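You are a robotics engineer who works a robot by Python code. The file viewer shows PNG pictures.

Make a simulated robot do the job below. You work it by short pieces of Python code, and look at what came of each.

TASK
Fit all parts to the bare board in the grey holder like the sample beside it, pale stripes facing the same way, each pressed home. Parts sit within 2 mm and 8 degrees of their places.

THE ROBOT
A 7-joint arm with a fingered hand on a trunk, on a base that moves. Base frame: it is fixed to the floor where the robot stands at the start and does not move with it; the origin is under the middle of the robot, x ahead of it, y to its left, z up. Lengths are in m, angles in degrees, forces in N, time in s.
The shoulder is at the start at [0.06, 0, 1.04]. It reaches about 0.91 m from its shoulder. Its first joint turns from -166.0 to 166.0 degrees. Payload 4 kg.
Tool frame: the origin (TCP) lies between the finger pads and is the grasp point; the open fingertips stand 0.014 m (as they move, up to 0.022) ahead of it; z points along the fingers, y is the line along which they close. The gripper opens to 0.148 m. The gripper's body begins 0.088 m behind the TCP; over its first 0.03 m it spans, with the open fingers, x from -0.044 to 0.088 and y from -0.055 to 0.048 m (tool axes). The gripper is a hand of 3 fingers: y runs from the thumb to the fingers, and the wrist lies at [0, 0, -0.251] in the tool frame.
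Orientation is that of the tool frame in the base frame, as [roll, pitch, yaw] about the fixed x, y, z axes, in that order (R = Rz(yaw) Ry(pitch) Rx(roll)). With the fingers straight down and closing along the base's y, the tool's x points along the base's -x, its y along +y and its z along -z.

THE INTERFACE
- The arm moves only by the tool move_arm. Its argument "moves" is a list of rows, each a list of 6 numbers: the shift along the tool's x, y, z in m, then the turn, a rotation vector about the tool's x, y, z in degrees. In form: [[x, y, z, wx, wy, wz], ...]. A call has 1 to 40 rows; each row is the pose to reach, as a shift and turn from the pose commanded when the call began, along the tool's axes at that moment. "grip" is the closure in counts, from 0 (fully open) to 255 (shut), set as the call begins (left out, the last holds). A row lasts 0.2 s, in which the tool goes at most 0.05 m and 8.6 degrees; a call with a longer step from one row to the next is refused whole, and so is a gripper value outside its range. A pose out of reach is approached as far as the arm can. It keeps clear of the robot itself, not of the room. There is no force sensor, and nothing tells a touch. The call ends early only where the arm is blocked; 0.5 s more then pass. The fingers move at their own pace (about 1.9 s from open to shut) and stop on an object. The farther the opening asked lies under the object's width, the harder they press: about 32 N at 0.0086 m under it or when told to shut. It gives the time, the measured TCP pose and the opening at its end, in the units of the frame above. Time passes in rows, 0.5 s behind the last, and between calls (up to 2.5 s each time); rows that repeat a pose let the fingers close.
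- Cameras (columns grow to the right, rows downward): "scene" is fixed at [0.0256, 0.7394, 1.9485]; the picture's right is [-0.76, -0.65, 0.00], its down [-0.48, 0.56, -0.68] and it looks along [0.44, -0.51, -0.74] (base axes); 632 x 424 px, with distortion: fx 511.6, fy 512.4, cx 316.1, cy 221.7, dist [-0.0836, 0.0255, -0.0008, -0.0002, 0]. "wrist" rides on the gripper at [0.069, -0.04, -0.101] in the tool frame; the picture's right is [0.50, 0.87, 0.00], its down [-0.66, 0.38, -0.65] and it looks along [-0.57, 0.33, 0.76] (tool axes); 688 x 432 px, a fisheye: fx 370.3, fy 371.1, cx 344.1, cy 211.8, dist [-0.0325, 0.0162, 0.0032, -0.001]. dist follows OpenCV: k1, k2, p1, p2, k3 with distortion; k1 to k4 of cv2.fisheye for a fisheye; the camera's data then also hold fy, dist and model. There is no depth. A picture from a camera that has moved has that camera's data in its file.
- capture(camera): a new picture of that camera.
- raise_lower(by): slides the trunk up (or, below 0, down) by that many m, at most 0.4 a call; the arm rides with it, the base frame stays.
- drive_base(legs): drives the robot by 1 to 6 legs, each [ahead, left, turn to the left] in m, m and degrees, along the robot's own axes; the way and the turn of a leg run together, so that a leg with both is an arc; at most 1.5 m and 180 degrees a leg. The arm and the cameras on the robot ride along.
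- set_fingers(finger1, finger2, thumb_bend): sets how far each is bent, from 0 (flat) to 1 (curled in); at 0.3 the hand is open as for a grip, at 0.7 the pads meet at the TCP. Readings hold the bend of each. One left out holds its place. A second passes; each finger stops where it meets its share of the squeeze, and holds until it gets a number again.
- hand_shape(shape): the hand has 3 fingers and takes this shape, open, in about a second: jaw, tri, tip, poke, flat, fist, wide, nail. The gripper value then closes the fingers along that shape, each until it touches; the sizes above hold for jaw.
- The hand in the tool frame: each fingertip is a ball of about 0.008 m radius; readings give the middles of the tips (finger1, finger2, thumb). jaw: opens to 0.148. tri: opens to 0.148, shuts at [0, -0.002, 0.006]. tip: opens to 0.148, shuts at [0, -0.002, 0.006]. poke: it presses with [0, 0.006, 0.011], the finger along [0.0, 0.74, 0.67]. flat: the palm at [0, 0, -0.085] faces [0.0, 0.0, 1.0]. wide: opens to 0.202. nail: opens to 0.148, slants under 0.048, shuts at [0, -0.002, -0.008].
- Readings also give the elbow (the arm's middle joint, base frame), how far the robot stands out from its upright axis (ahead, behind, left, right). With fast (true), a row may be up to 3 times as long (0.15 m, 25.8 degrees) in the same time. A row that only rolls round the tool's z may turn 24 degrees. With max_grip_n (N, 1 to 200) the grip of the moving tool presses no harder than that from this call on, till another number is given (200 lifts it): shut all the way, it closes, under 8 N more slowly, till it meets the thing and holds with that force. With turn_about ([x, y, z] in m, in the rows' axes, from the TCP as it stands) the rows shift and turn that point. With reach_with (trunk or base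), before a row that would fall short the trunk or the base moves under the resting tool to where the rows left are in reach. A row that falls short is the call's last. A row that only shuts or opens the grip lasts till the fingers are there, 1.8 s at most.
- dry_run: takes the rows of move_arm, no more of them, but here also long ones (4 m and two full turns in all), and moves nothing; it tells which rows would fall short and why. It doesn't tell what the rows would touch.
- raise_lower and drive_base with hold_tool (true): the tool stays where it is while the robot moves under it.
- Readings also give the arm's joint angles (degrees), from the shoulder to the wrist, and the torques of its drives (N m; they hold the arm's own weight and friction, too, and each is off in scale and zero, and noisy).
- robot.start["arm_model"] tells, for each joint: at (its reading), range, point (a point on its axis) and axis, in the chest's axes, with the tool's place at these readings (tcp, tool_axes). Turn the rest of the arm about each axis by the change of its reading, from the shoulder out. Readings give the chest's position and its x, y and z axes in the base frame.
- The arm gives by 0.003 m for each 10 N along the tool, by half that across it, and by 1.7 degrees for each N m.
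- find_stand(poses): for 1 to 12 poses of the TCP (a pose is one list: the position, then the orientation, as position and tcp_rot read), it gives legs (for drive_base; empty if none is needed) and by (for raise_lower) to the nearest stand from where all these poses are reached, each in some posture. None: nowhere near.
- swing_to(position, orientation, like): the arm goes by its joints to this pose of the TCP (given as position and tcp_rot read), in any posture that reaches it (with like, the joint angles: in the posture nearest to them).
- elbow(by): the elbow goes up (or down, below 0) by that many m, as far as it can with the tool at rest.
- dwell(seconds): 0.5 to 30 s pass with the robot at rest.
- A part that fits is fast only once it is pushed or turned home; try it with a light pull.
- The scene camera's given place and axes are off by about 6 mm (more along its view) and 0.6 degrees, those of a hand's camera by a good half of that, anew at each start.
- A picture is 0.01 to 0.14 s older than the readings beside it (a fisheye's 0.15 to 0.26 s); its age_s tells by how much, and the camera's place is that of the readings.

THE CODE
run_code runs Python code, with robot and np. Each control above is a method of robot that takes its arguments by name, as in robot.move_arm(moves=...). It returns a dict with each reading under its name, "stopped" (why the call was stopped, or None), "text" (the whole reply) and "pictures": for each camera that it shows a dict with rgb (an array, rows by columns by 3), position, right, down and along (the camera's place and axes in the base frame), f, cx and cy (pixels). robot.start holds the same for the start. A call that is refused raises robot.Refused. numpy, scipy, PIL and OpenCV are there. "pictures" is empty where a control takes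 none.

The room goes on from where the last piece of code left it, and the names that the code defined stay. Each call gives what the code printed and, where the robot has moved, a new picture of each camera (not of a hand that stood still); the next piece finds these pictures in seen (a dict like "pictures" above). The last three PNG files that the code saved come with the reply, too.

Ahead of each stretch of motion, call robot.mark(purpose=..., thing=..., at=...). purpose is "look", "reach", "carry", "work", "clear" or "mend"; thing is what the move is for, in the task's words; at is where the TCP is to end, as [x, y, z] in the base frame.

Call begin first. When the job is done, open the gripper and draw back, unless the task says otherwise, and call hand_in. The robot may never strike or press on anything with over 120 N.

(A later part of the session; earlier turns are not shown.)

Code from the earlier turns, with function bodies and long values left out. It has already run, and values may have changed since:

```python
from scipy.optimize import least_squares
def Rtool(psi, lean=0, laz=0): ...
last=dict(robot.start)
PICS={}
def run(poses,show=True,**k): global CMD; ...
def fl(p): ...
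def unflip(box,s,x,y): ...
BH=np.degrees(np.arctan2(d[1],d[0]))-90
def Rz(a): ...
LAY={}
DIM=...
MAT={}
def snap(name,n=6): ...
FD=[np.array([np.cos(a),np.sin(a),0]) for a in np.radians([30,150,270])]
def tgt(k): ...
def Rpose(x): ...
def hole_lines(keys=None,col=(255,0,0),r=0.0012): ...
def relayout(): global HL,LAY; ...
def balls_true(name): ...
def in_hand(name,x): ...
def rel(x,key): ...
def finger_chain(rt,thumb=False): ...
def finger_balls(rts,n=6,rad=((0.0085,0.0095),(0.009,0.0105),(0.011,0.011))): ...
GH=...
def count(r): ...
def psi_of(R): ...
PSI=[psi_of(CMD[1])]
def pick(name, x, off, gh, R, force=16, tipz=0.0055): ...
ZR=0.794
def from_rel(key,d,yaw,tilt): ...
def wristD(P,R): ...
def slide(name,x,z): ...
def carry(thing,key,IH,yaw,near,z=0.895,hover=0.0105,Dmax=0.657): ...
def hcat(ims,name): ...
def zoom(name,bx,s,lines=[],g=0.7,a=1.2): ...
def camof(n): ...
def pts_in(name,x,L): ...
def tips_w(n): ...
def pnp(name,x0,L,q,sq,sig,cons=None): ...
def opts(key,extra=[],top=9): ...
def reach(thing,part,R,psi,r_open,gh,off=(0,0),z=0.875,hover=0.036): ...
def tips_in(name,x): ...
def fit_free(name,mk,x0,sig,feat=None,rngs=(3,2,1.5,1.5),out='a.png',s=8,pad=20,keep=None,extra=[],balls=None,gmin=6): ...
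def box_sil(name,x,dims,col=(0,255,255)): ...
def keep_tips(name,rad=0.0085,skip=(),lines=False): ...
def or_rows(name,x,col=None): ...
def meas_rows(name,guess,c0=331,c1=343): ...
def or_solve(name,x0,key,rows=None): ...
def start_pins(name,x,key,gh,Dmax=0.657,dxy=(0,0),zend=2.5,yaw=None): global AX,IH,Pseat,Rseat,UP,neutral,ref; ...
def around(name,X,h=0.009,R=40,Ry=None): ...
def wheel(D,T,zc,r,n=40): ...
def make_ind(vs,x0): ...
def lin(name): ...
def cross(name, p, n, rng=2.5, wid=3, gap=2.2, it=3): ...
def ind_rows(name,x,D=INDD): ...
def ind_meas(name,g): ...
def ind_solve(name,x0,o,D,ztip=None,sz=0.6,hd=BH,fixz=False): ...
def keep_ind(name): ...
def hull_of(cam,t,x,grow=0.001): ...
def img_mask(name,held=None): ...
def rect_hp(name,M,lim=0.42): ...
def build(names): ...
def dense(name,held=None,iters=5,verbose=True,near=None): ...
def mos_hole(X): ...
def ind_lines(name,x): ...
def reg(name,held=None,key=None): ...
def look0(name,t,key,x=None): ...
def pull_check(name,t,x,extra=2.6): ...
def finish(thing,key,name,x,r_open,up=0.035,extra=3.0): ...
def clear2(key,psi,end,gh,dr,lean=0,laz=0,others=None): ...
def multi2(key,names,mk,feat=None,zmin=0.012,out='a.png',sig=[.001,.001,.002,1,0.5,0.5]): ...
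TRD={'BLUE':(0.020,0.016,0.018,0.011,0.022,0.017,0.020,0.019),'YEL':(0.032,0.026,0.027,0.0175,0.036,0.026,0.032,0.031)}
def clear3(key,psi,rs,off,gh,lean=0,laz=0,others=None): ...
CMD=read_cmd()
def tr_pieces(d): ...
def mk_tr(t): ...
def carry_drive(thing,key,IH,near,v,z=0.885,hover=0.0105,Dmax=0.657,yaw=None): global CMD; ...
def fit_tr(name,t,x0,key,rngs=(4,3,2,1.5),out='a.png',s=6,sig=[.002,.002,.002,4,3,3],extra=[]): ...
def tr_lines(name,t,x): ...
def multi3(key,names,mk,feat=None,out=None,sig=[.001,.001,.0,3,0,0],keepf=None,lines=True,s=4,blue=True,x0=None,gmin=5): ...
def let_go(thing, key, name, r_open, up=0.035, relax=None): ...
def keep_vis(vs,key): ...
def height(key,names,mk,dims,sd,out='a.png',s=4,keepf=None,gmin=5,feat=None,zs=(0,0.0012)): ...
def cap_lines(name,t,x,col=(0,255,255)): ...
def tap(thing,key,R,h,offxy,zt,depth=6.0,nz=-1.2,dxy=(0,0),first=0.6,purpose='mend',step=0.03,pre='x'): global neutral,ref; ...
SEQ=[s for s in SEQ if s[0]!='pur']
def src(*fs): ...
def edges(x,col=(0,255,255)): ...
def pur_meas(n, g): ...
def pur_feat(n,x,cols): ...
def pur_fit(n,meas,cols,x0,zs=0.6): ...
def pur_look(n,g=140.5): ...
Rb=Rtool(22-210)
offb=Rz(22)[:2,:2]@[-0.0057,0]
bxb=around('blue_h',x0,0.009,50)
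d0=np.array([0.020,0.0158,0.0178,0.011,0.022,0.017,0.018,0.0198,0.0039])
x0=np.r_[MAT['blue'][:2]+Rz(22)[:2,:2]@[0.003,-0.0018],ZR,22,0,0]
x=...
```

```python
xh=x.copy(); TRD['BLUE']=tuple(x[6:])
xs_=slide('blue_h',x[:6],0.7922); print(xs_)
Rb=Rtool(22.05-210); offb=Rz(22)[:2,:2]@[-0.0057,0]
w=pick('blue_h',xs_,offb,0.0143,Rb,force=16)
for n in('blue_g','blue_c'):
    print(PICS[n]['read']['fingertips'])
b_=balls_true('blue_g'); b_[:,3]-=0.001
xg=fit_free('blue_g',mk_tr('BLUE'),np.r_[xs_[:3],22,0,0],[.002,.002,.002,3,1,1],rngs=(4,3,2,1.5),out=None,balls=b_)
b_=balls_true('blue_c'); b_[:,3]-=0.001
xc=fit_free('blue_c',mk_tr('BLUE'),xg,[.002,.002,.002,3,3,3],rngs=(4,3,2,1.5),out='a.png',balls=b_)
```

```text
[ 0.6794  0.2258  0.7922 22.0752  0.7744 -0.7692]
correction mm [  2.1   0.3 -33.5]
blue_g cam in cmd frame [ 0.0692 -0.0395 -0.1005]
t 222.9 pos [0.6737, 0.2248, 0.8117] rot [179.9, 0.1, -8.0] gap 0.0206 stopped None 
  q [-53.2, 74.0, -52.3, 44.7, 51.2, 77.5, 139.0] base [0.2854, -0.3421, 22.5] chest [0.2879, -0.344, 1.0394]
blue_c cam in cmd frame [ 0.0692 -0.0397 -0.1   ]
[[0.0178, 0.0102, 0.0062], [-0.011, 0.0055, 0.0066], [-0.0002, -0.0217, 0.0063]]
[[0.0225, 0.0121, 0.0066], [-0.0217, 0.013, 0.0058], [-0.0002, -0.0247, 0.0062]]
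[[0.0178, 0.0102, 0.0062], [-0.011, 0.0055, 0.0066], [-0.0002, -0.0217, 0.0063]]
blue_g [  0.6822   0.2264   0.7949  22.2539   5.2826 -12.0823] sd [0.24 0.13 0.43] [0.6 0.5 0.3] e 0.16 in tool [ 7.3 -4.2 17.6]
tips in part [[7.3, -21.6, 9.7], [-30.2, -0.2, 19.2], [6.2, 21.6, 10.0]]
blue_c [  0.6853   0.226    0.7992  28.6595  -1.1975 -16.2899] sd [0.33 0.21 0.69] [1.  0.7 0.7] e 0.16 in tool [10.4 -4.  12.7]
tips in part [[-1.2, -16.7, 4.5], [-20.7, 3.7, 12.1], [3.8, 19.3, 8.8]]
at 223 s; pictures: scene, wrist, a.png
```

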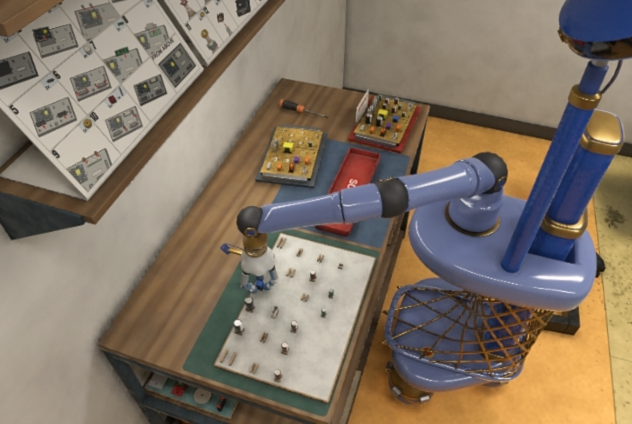

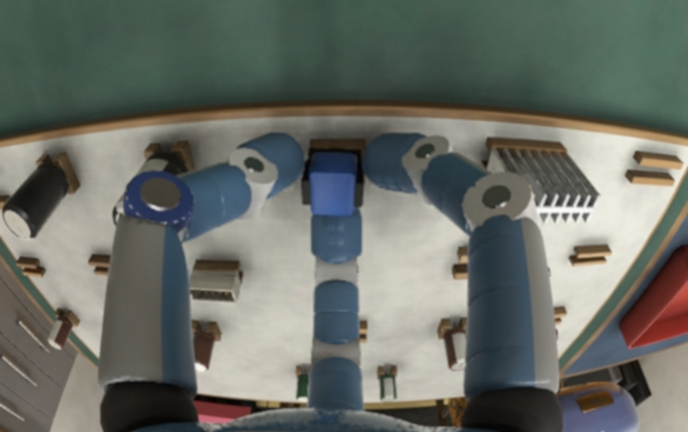

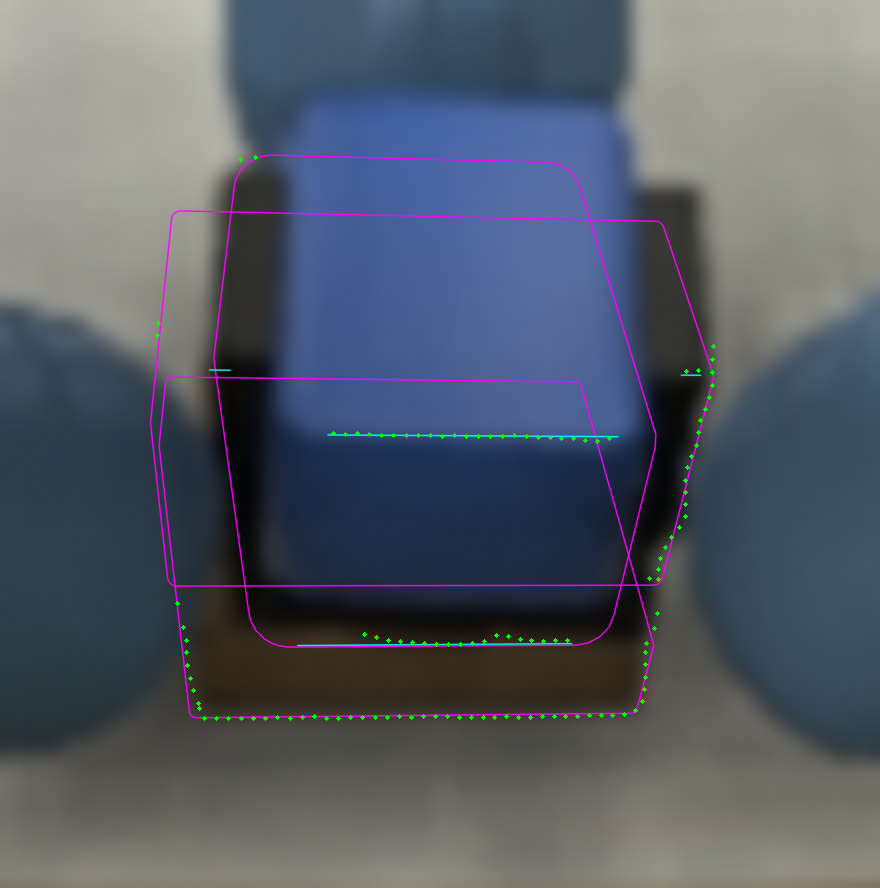

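```python
def trfit(n,x0,sig=[.002,.002,.002,3,2,2],rngs=(2.5,2,1.5),out='a.png',t='BLUE',s=8,extra=[]):
    b_=balls_true(n); b_[:,3]-=0.001
    return fit_free(n,mk_tr(t),x0,sig,rngs=rngs,out=out,balls=b_,s=s,extra=extra)
bx=(285,125,385,235)
x0=np.r_[xs_[:3],22,0,0]
hcat([zoom('blue_g',bx,9,tr_lines('blue_g','BLUE',x0)),zoom('blue_c',bx,9,tr_lines('blue_c','BLUE',x0))],'a.png')
```

```text
at 223 s; pictures: a.png
```

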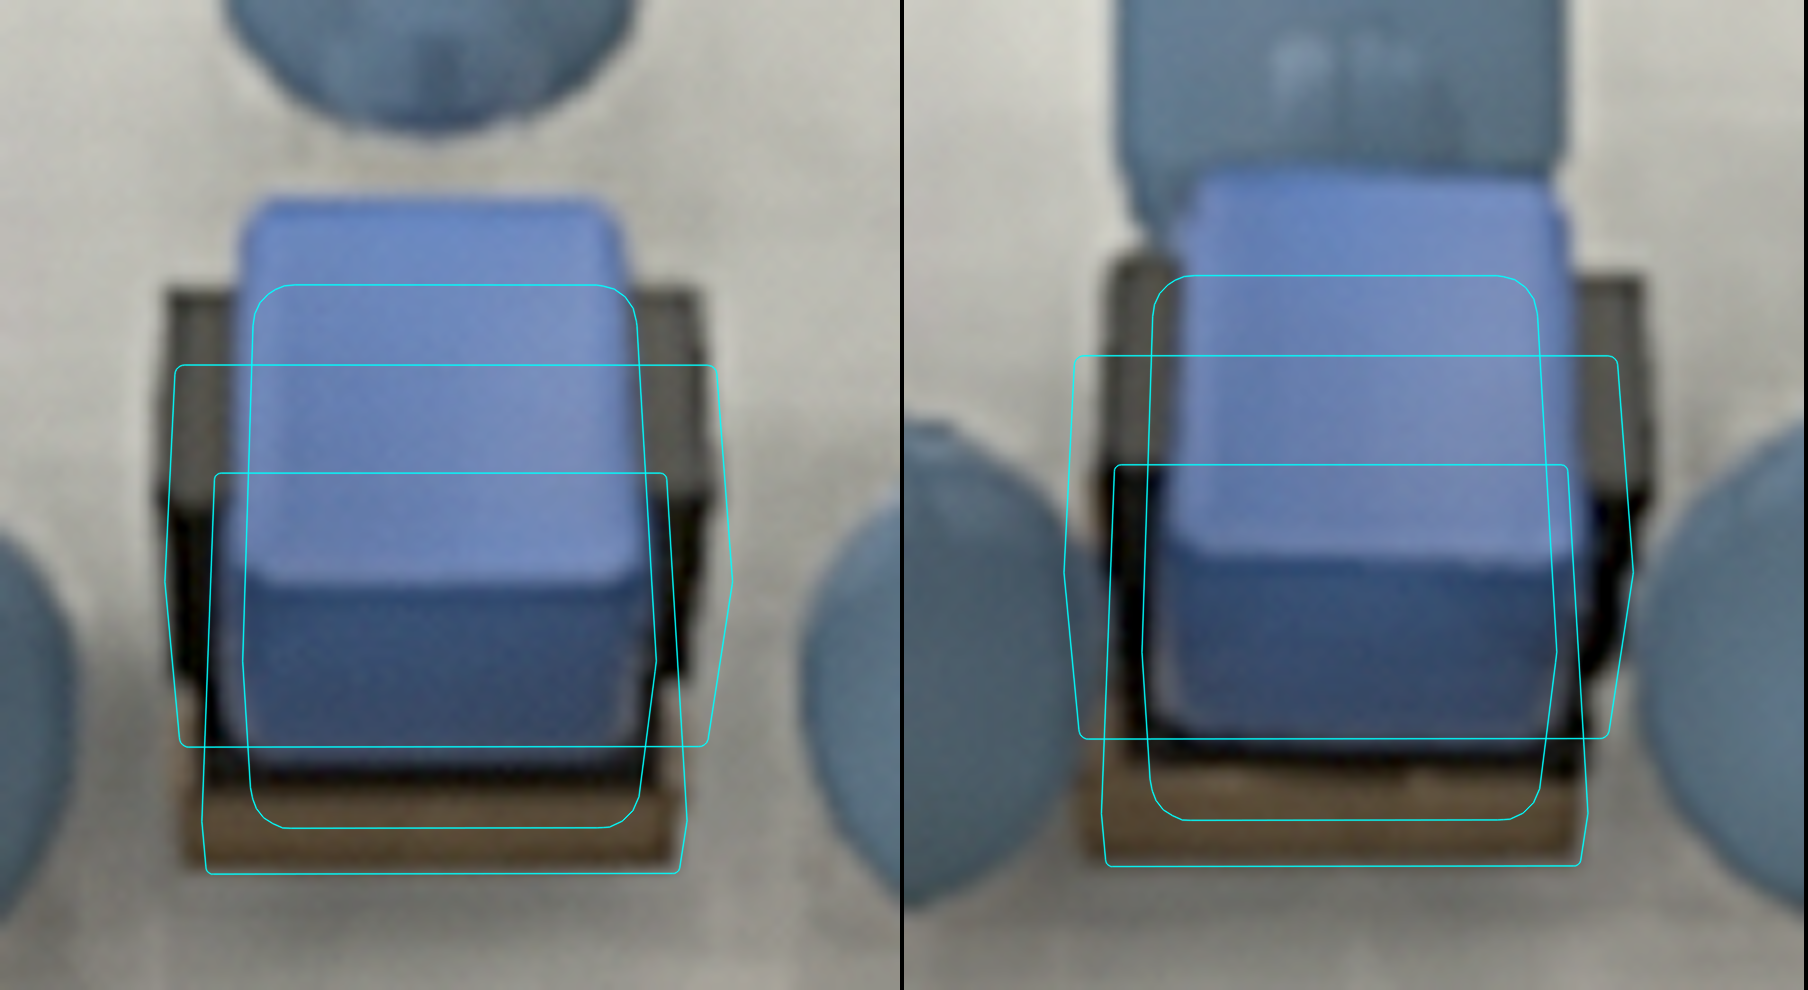

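```python
x0=np.r_[xs_[:2]+Rz(22)[:2,:2]@[-0.0038,-0.0006],xs_[2],22,0,0]
xg=trfit('blue_g',x0,out='b.png',rngs=(3,2,1.5))
x0=np.r_[xg[:2]+Rz(22)[:2,:2]@[-0.0007,0.0017],xg[2],20,0,0]
xc=trfit('blue_c',x0,out='a.png',sig=[.002,.002,.002,3,3,3],rngs=(3,2,1.5))
print({k:last[k] for k in('bend','fingertips','finger_gap')}); print(PICS['blue_c']['read']['fingertips'],PICS['blue_c']['read']['bend'])
```

```text
blue_g [ 0.6784  0.2248  0.7962 22.1833  0.4772 -0.5103] sd [0.14 0.11 0.21] [0.4 0.4 0.2] e 0.17 in tool [ 3.8 -2.1 16.3]
tips in part [[9.2, -21.6, 9.7], [-29.5, -0.3, 10.9], [7.9, 21.6, 9.8]]
blue_c [ 0.6773  0.2256  0.7957 20.5702 -1.326  -1.9212] sd [0.18 0.14 0.22] [0.5 0.5 0.3] e 0.25 in tool [ 2.6 -2.5 16.3]
tips in part [[7.6, -18.7, 9.3], [-15.5, -0.9, 10.1], [7.0, 17.9, 10.4]]
{'bend': [0.63, 0.67, 0.63], 'fingertips': [[0.0178, 0.0102, 0.0062], [-0.011, 0.0055, 0.0066], [-0.0002, -0.0217, 0.0063]], 'finger_gap': 0.0206}
[[0.0178, 0.0102, 0.0062], [-0.011, 0.0055, 0.0066], [-0.0002, -0.0217, 0.0063]] [0.63, 0.67, 0.63]
at 223 s; pictures: b.png, a.png
```

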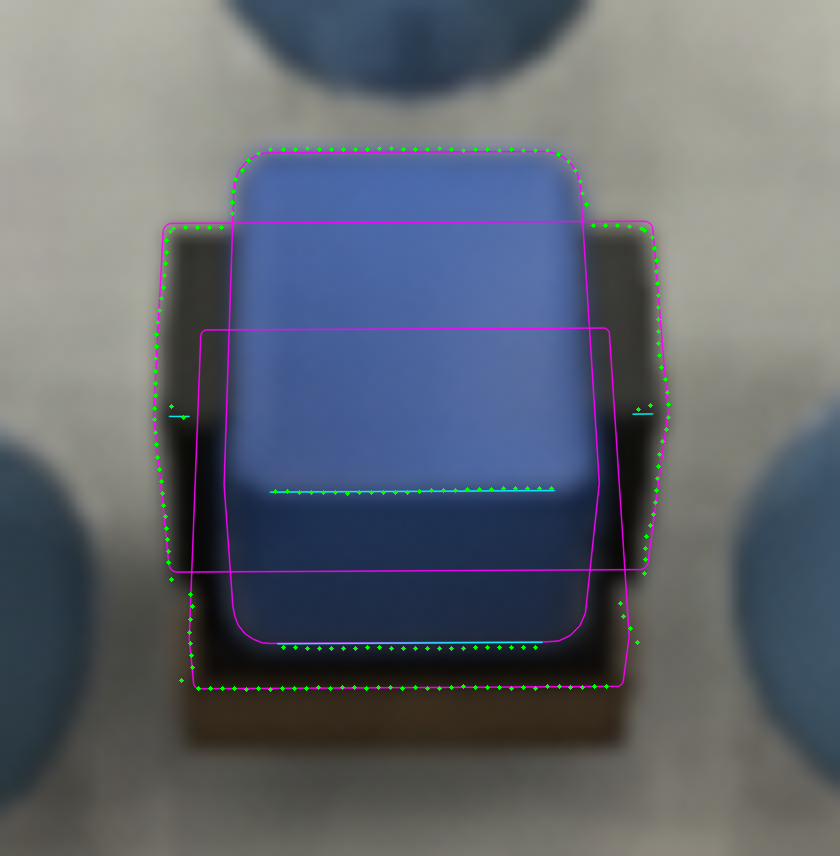

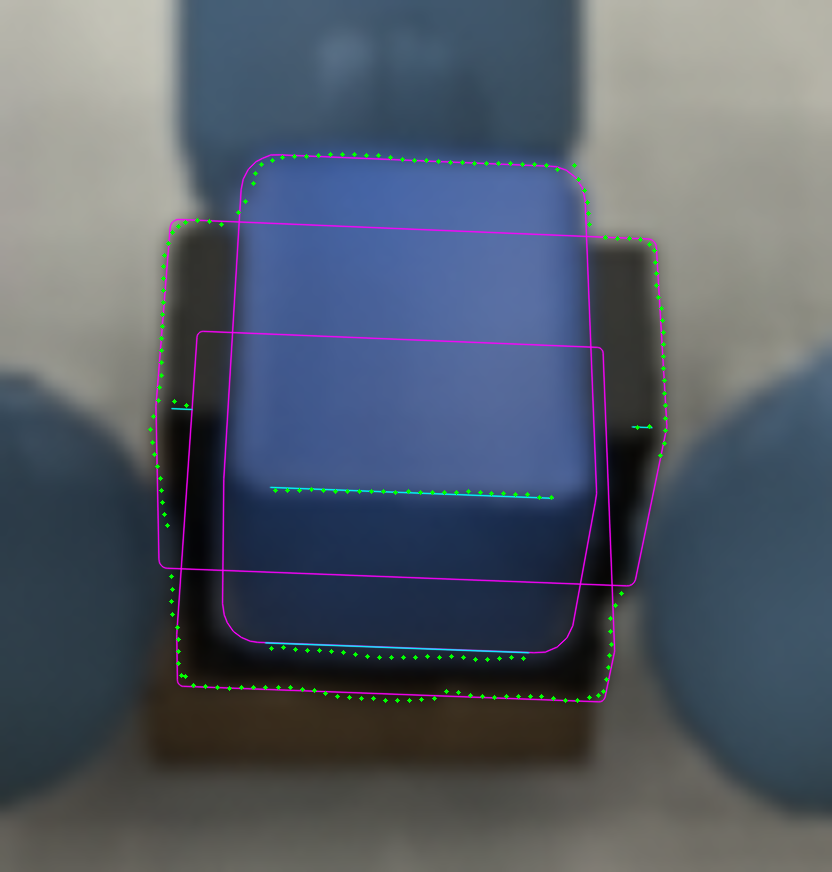

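```python
d=Rz(22)@np.array([-0.0016,0.0007,0.0042])
robot.mark(purpose='reach',thing='blue transformer',at=fl(CMD[0]+d))
P0,R0=CMD[0].copy(),CMD[1].copy()
run([(P0,R0),(P0+d*0.6,R0),(P0+d,R0)],show=False,grip=count(0.0235)); print(last['fingertips'])
snap('blue_g2',3)
r=run([tuple(CMD)]*4,grip=255,max_grip_n=16); snap('blue_c2'); print(r['fingertips'])
x0=xc.copy(); x0[4:6]=0
hcat([zoom('blue_g2',bx,9,tr_lines('blue_g2','BLUE',x0)),zoom('blue_c2',bx,9,tr_lines('blue_c2','BLUE',x0))],'b.png')
xc2=trfit('blue_c2',x0,out='a.png',sig=[.002,.002,.002,3,3,3],rngs=(4,3,2,1.5))
```

```text
[[0.0205, 0.01, 0.0061], [-0.0209, 0.0115, 0.0061], [0.0002, -0.0234, 0.0055]]
blue_g2 cam in cmd frame [ 0.0703 -0.039  -0.1001]
t 226.0 pos [0.6724, 0.2233, 0.8171] rot [179.9, 0.1, -8.0] gap 0.0206 stopped None 
  q [-53.5, 73.4, -52.4, 45.1, 51.0, 77.8, 138.9] base [0.2854, -0.3421, 22.5] chest [0.288, -0.3439, 1.0393]
blue_c2 cam in cmd frame [ 0.0703 -0.039  -0.0998]
[[0.0165, 0.0098, 0.0049], [-0.008, 0.0043, 0.0038], [-0.0006, -0.0199, 0.005]]
blue_c2 [ 0.678   0.2297  0.7962  5.8593 24.2393 -2.2135] sd [0.46 0.35 0.87] [1.6 1.9 1. ] e 0.22 in tool [ 3.4 -7.4 19.7]
tips in part [[10.1, -12.2, 20.8], [-12.4, -1.2, 19.1], [0.0, 18.0, 8.1]]
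at 226 s; pictures: scene, wrist, b.png, a.png
```

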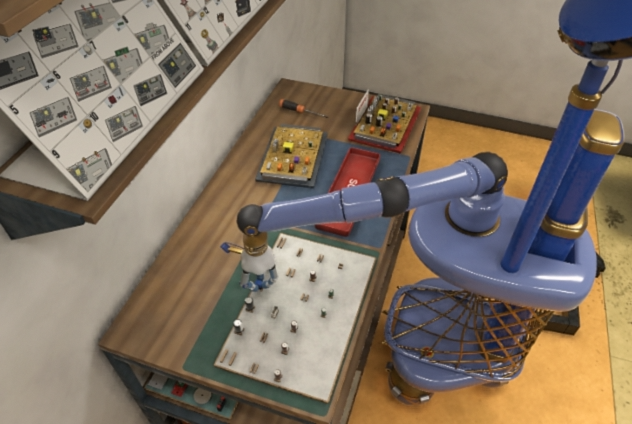

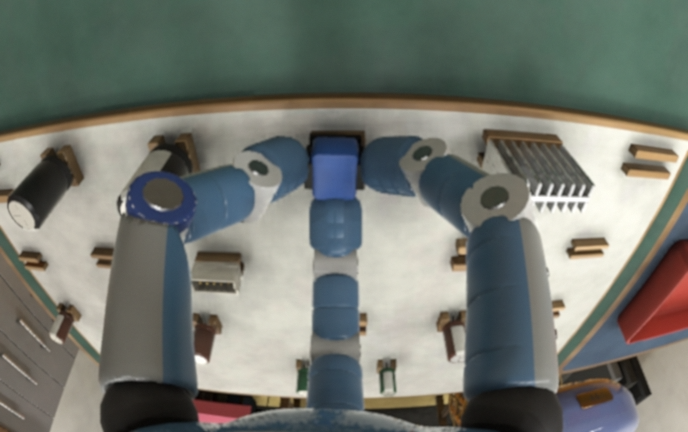

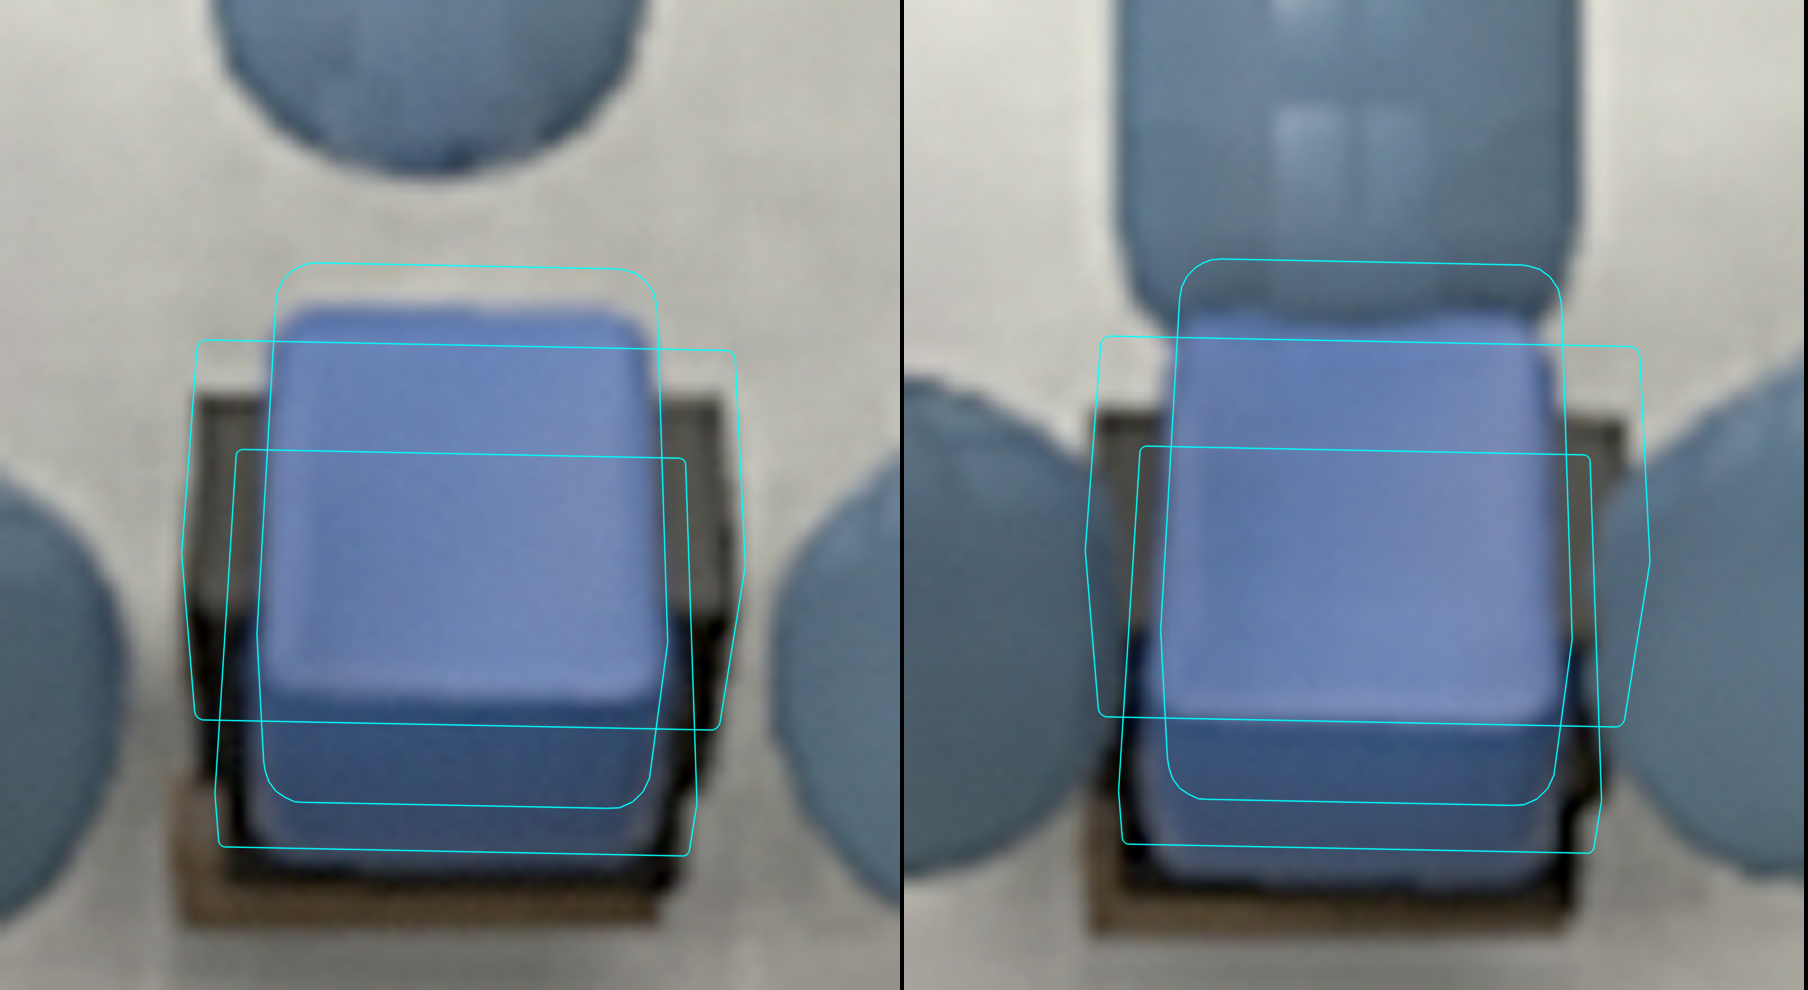

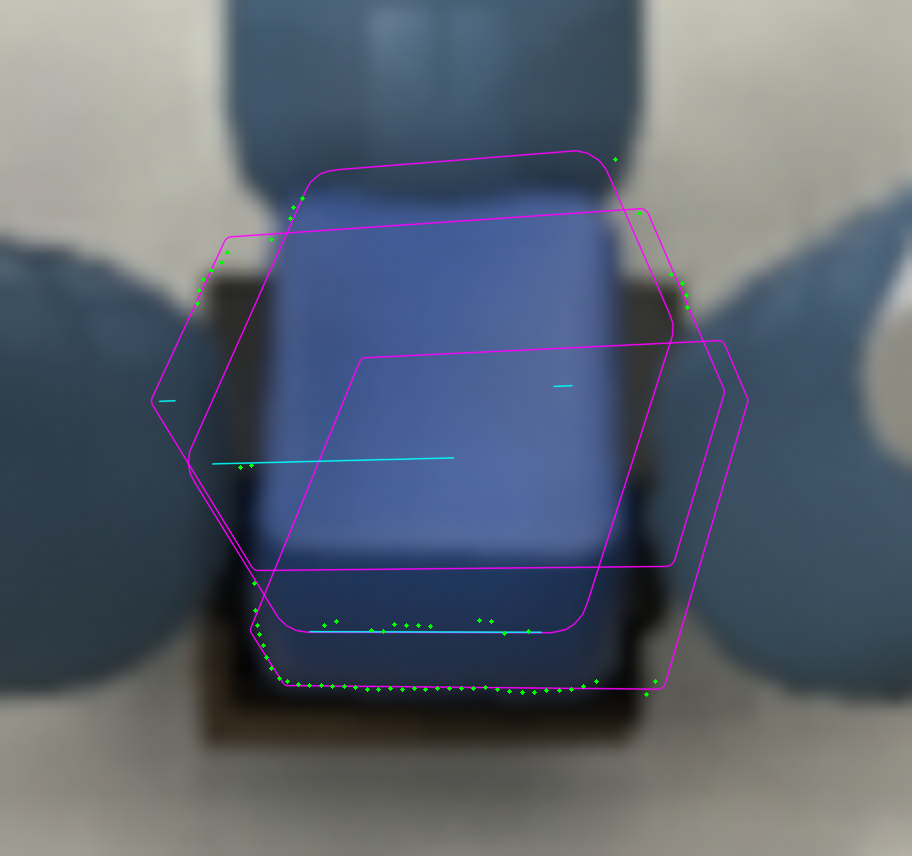

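```python
def tr_pts(t):
    bw,bl,bh,cw_,cl,ch,pw,pl,zb=TRD[t]
    return dict(cl=[-cw_/2,-cl/2,ch],cr=[-cw_/2,cl/2,ch],ridge=[bw/2-.0005,0,bh-.0005],far=[-bw/2+.0003,0,bh-.0008],bl=[pw/2,-pl/2,0],br=[pw/2,pl/2,0])
def tr_init(n,t,x0,box,s,pts,sq=0.8):
    L=[tr_pts(t)[k] for k in pts]; q=np.array([unflip(box,s,*pts[k]) for k in pts]); return pnp(n,x0,L,q,np.full(len(L),sq),[.004,.004,.003,4,4,4])
x0=tr_init('blue_c2','BLUE',np.r_[xc[:3],21,0,0],bx,9,dict(cl=(186,410),cr=(722,420),ridge=(452,722),far=(455,312),bl=(215,903),br=(670,908)))
xc2=trfit('blue_c2',x0,out='a.png',sig=[.001,.001,.0015,2,2,2],rngs=(1.5,1.5,1.2))
x0=tr_init('blue_g2','BLUE',np.r_[xc[:3],21,0,0],bx,9,dict(cl=(198,397),cr=(722,402),ridge=(460,695),far=(460,305),bl=(225,885),br=(683,888)))
xg2=trfit('blue_g2',x0,out='b.png',sig=[.001,.001,.0015,2,2,2],rngs=(1.5,1.5,1.2))
```

```text
sd [0.65 0.33 1.04] [0.9 1.1 1.2] res px [[0.0, 0.9], [-0.0, 1.0], [-0.0, -0.3], [0.0, -1.8], [0.5, 0.2], [-0.6, -0.0]] tips in part [[3.5, -17.4, 18.0], [-15.3, -0.7, 18.4], [2.9, 16.9, 18.0]]
blue_c2 [ 0.6803  0.2261  0.7953 20.642  -0.3184  0.1357] sd [0.28 0.17 0.37] [0.9 1.  0.5] e 0.20 in tool [ 6.1 -4.2 20.6]
tips in part [[2.4, -17.3, 15.6], [-16.5, -0.8, 16.7], [1.6, 17.0, 15.6]]
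sd [0.67 0.33 1.05] [0.9 1.1 1.2] res px [[0.2, 0.9], [-0.2, 1.0], [-0.0, -0.4], [-0.0, -1.2], [0.1, -0.1], [-0.1, -0.1]] tips in part [[8.8, -19.8, 18.4], [-28.1, -1.0, 17.5], [7.3, 19.3, 18.7]]
blue_g2 [ 0.6796  0.2263  0.7959 20.6741  0.4115 -0.4895] sd [0.17 0.11 0.24] [0.4 0.4 0.3] e 0.24 in tool [ 5.4 -4.3 20.3]
tips in part [[6.7, -19.7, 14.2], [-30.4, -1.2, 14.6], [4.8, 19.4, 14.7]]
at 226 s; pictures: a.png, b.png
```

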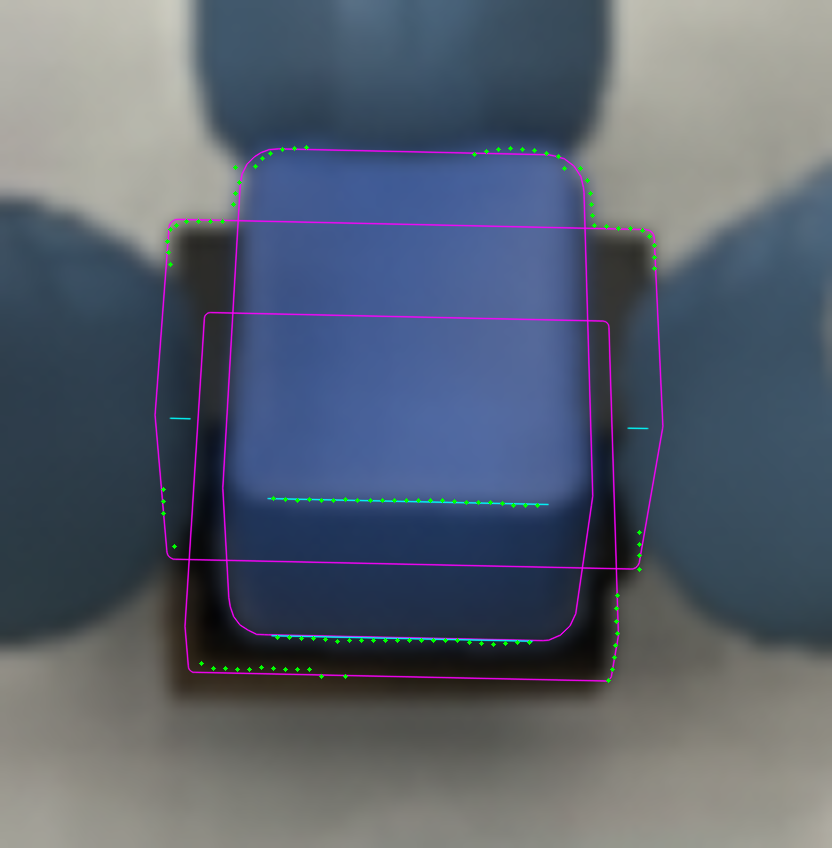

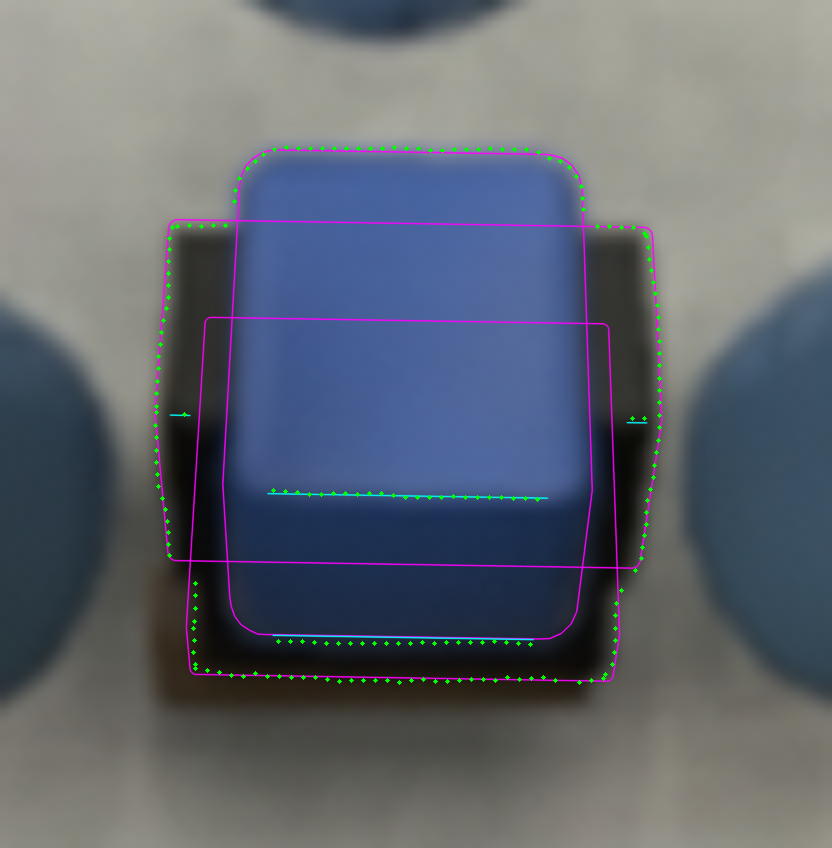

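```python
x=slide('blue_c2',xc2,xc2[2]-0.0006); x[4:6]=0; tips_in('blue_c2',x); IH=in_hand('blue_c2',x)
carry('blue transformer','BLUE',IH,BH,-178,z=0.885,hover=0.0105)
SEQ.append(('blue','BLUE'))
x0=look0('blue_p','BLUE','BLUE')
hcat([zoom('blue_p',bx,9,tr_lines('blue_p','BLUE',x0)),zoom('blue_p',bx,9,hole_lines(['BLUE']))],'b.png')
print({k:((v[:2]-LAY['BLUE'])*1e3).round(1) for k,v in HL.items() if k[0]=='BLUE'})
```

```text
tips in part [[2.9, -17.2, 16.3], [-16.0, -0.7, 17.4], [2.0, 17.0, 16.1]]
tilt 0.0 lean 0.1
t 229.9 pos [0.9488, -0.2654, 0.8391] rot [179.9, 0.2, 2.4] gap 0.0203 stopped None 
  q [-5.2, 66.5, -52.7, 58.8, 49.1, 74.6, 70.6] base [0.2853, -0.3421, 22.5] chest [0.2884, -0.3439, 1.04]
blue_p cam in cmd frame [ 0.0681 -0.0389 -0.1001]
blue_p dense n 47328 corr 0.91 del [-0.32 -1.37 -0.11 -0.44 -0.43 -0.19] last step 0.00
pred off mm [-0.59  0.07  9.51] yaw -0.4 tilt [0.1 0.3]  tool-cmd mm [-0.48  0.07 -0.95] [[0.0146, 0.0086, 0.0054], [-0.0057, 0.0027, 0.0039], [-0.0002, -0.0191, 0.0052]]
{('BLUE', 0): array([0., 7.]), ('BLUE', 1): array([-0., -7.])}
at 230 s; pictures: scene, wrist, b.png
```

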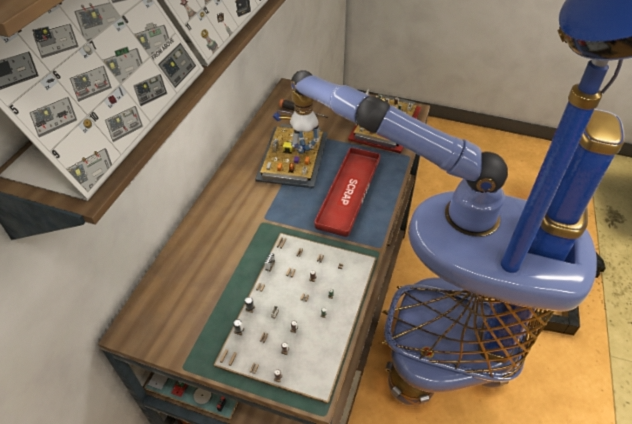

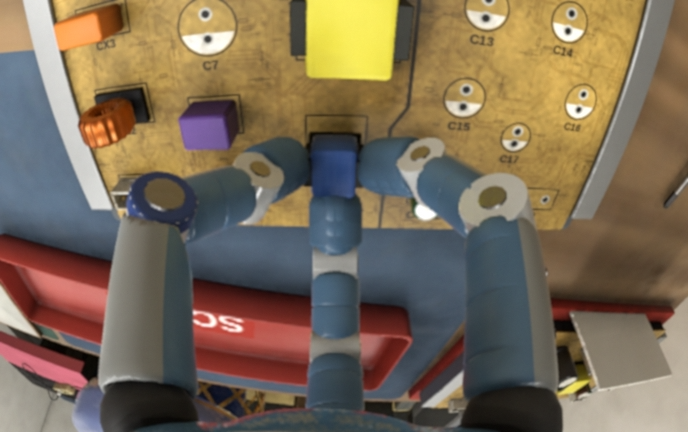

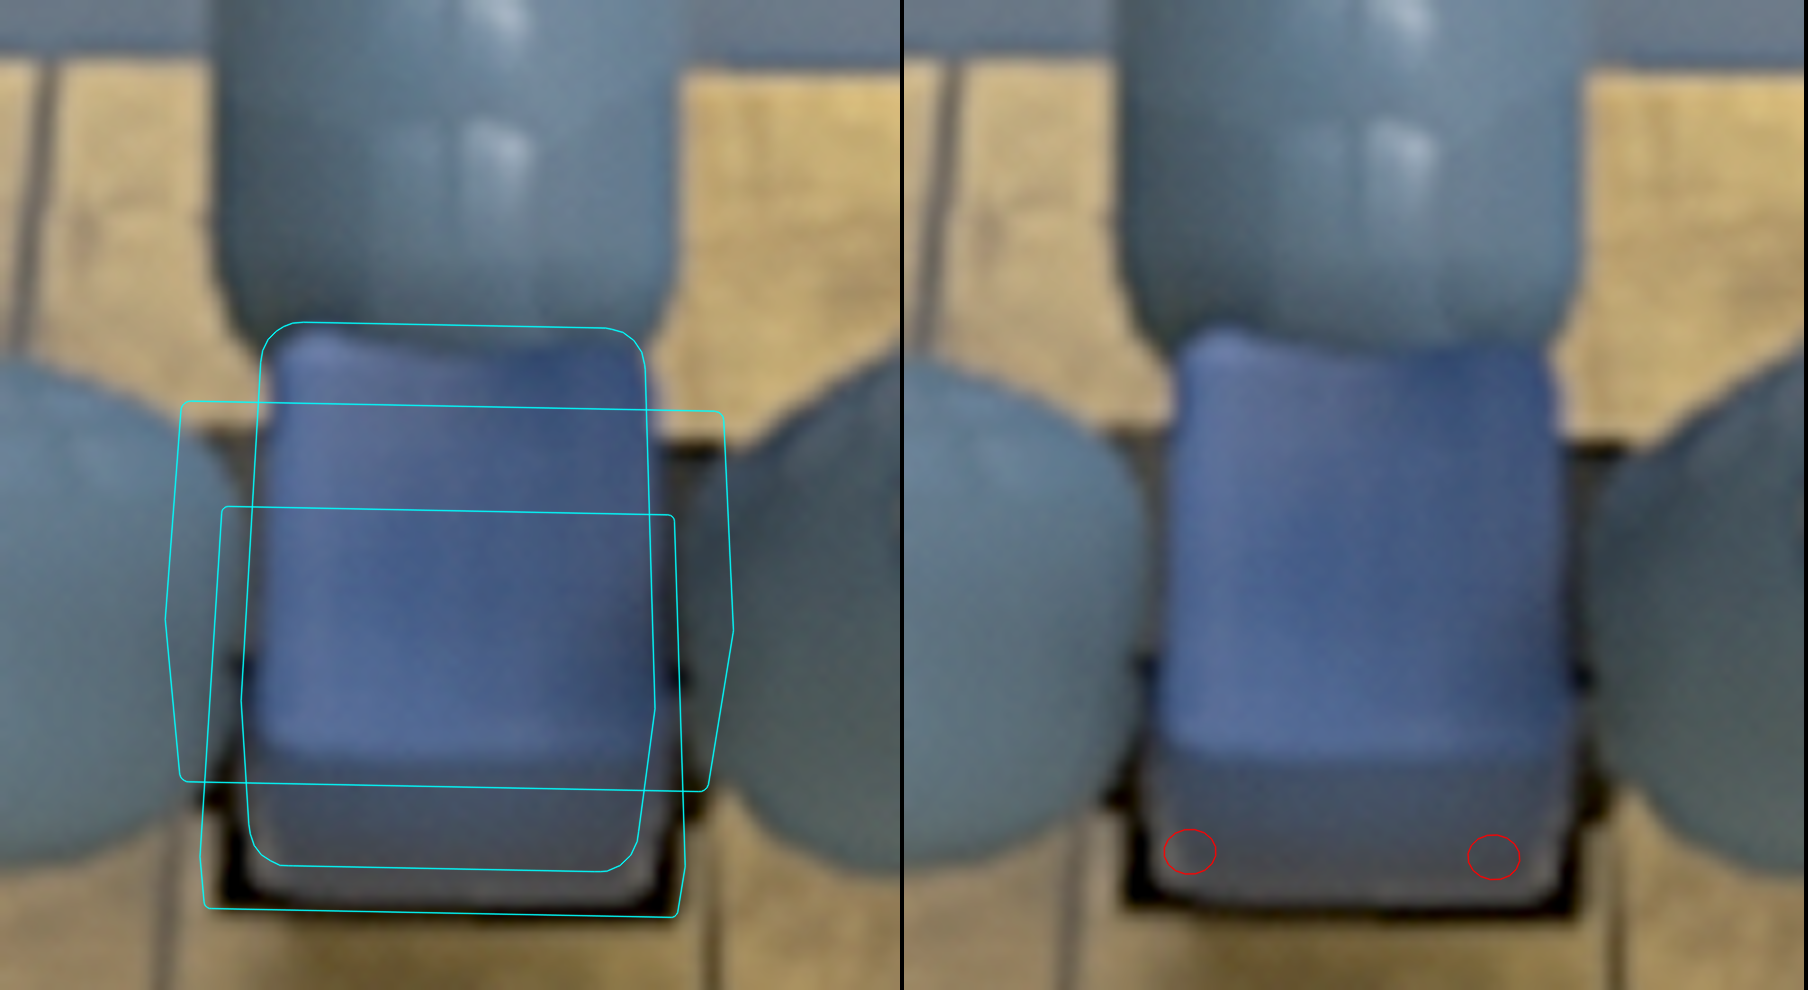

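```python
x1=x0.copy(); x1=from_rel('BLUE',[-0.6,0.3,9.5],-0.4,[0,3])
P_=tr_pts('BLUE'); L=[P_['ridge'],P_['bl'],P_['br'],[-0.00547,-0.009,0.0169],[-0.00547,0.009,0.0169]]
q=np.array([unflip(bx,9,*p) for p in((458,758),(220,914),(678,920),(240,428),(688,438))])
x1=pnp('blue_p',x1,L,q,[.6,.6,.6,.8,.8],[.003,.003,.001,3,3,4]); print(rel(x1,'BLUE'))
x=trfit('blue_p',x1,out='a.png',sig=[.001,.001,.001,2,2,2],rngs=(1.5,1.5,1.2),extra=hole_lines(['BLUE'])); print(rel(x,'BLUE'))
```

```text
sd [0.42 0.29 0.76] [0.8 0.8 0.9] res px [[-0.1, -0.3], [0.4, -0.0], [-0.5, -0.3], [-0.1, 0.6], [0.4, 0.7]] tips in part [[1.0, -15.7, 17.0], [-14.1, -0.8, 17.1], [1.2, 15.7, 17.3]]
off mm [-1.46  0.49  8.4 ] yaw -0.4 tilt [0.  5.9]
blue_p [ 0.9546 -0.2609  0.8178 32.5753 -4.5781  1.2522] sd [0.27 0.23 0.45] [1.1 1.3 0.9] e 0.19 in tool [ 6.4 -4.2 20.9]
tips in part [[-0.2, -16.1, 14.6], [-14.9, -0.9, 16.2], [0.9, 15.2, 16.7]]
off mm [ 0.07 -0.02  9.76] yaw 1.3 tilt [-3.3  3.4]
at 230 s; pictures: a.png
```

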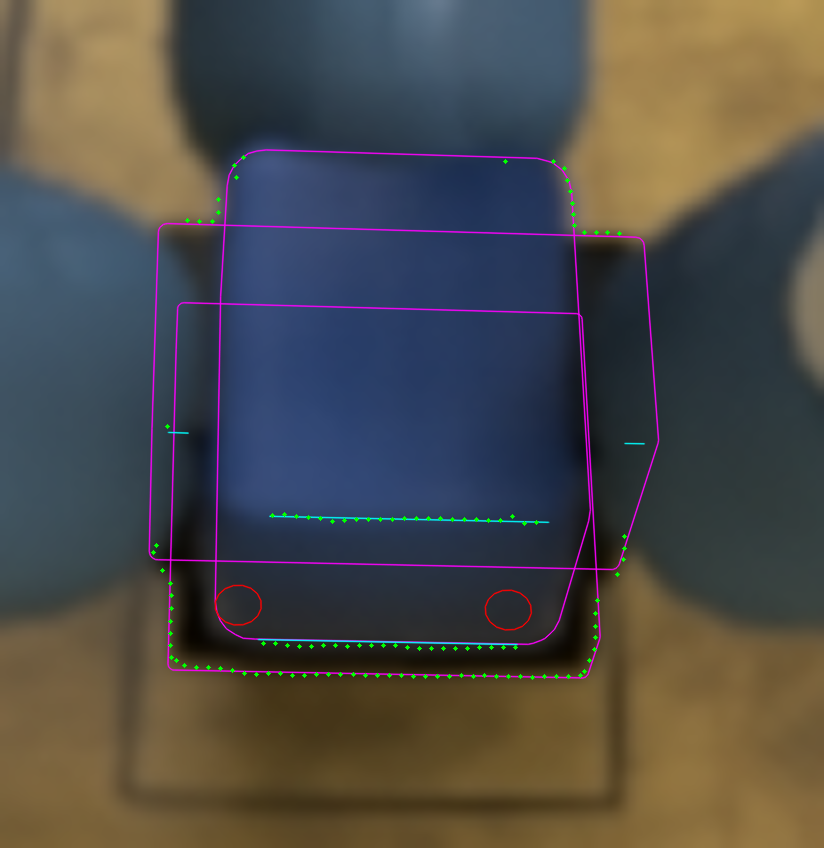

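```python
def edge_diff(n0,x0_,n1,x1_,E,sig,cons=None,verbose=True):
    # E: (point in part, image normal, wid, sd px); offsets of the real edge from the model, carried from picture n0 to n1
    o=[];Q=[]
    for p,nn,wid,s in E:
        nn=np.array(nn,float); q0=pts_in(n0,x0_,[p])[0]; b=(cross(n0,q0,nn,rng=2,wid=wid,gap=2.0)-q0)@nn
        q1=pts_in(n1,x1_,[p])[0]; m=cross(n1,q1+b*nn,nn,rng=2.5,wid=wid,gap=2.0)@nn; o.append(b); Q.append(m-b)
    L=[e[0] for e in E]; N=np.array([e[1] for e in E],float); S=np.array([e[3] for e in E]); sig=np.array(sig); x1_=np.array(x1_[:6])
    def res(z):
        x=x1_+z*sig; r=[z,((pts_in(n1,x,L)*N).sum(1)-Q)/S]
        if cons: r.append(cons(x))
        return np.concatenate(r)
    s=least_squares(res,np.zeros(6),loss='soft_l1'); x=x1_+s.x*sig; sd=np.sqrt(np.diag(np.linalg.inv(s.jac.T@s.jac)))*sig
    if verbose: print('bias',np.round(o,1),'\nres',s.fun[6:].round(1),'\nsd',(sd[:3]*1e3).round(2),sd[3:].round(1)); tips_in(n1,x)
    return x
bw,bl,bh,cw_,cl,ch,pw,pl,zb=TRD['BLUE']
EB=[([bw/2-.0005,y,bh-.0005],(0,1),3,.3) for y in(-.004,.004)]+[([bw/2-.0002,y,zb+.0009],(0,1),3,.4) for y in(-.004,.004)]+[([pw/2,y,0],(0,1),3,.5) for y in(-.006,.006)]+[([-cw_/2,y,ch],(0,1),0.7,.3) for y in(-.0094,.0094)]+[([-.0073,y,bh-.001],(1,0),0.7,.4) for y in(-bl/2,bl/2)]+[([pw/2-.001,y,0.001],(1,0),1,.6) for y in(-pl/2,pl/2)]
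xref=slide('blue_c2',xc2,xc2[2]-0.0006); xref[4:6]=0
def cons_b(n):
    def c(x):
        T=(tips_w(n)-x[:3])@Rpose(x)*1e3; return np.array([(T[0,1]+T[2,1])/2/0.5,((T[0,2]+T[2,2])/2-16.0)/0.7,(T[0,2]-T[2,2])/1.0,(T[1,0]+14.8)/0.6])
    return c
x1=from_rel('BLUE',[-0.7,0.3,9.2],0,[-0.5,4.5])
x=edge_diff('blue_c2',xref,'blue_p',x1,EB,[.002,.002,.002,3,3,4],cons_b('blue_p')); print(rel(x,'BLUE'))
x=edge_diff('blue_c2',xref,'blue_p',x,EB,[.002,.002,.002,3,3,4],cons_b('blue_p')); print(rel(x,'BLUE'))
hcat([zoom('blue_c2',bx,9,tr_lines('blue_c2','BLUE',xref)),zoom('blue_p',bx,9,tr_lines('blue_p','BLUE',x))],'a.png')
```

```text
bias [-0.3 -0.3 -0.4 -0.5 -0.7 -2.  -0.5 -0.3  0.2 -1.1  2.  -0.4] 
res [ 0.1 -0.6  1.9  1.2 -0.4 -3.4 -0.9  0.8  0.1 -0.8  3.2 -0.3  0.4  0.1 -0.1  0.6] 
sd [0.35 0.27 0.48] [1.1 1.1 0.9]
tips in part [[0.7, -15.5, 16.0], [-14.4, -0.7, 16.6], [0.8, 15.9, 16.1]]
off mm [-0.46  0.36  9.35] yaw -0.7 tilt [0.3 3.9]
bias [-0.3 -0.3 -0.4 -0.5 -0.7 -2.  -0.5 -0.3  0.2 -1.1  2.  -0.4] 
res [ 0.  -0.5  1.8  1.2 -0.3 -3.5 -0.8  0.6  0.1 -0.7  3.3 -0.4  0.5  0.1  0.   0.6] 
sd [0.35 0.27 0.47] [1.  1.1 0.9]
tips in part [[0.7, -15.5, 16.1], [-14.5, -0.7, 16.5], [0.7, 15.9, 16.0]]
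off mm [-0.44  0.37  9.4 ] yaw -0.9 tilt [0.5 3.9]
at 230 s; pictures: a.png
```

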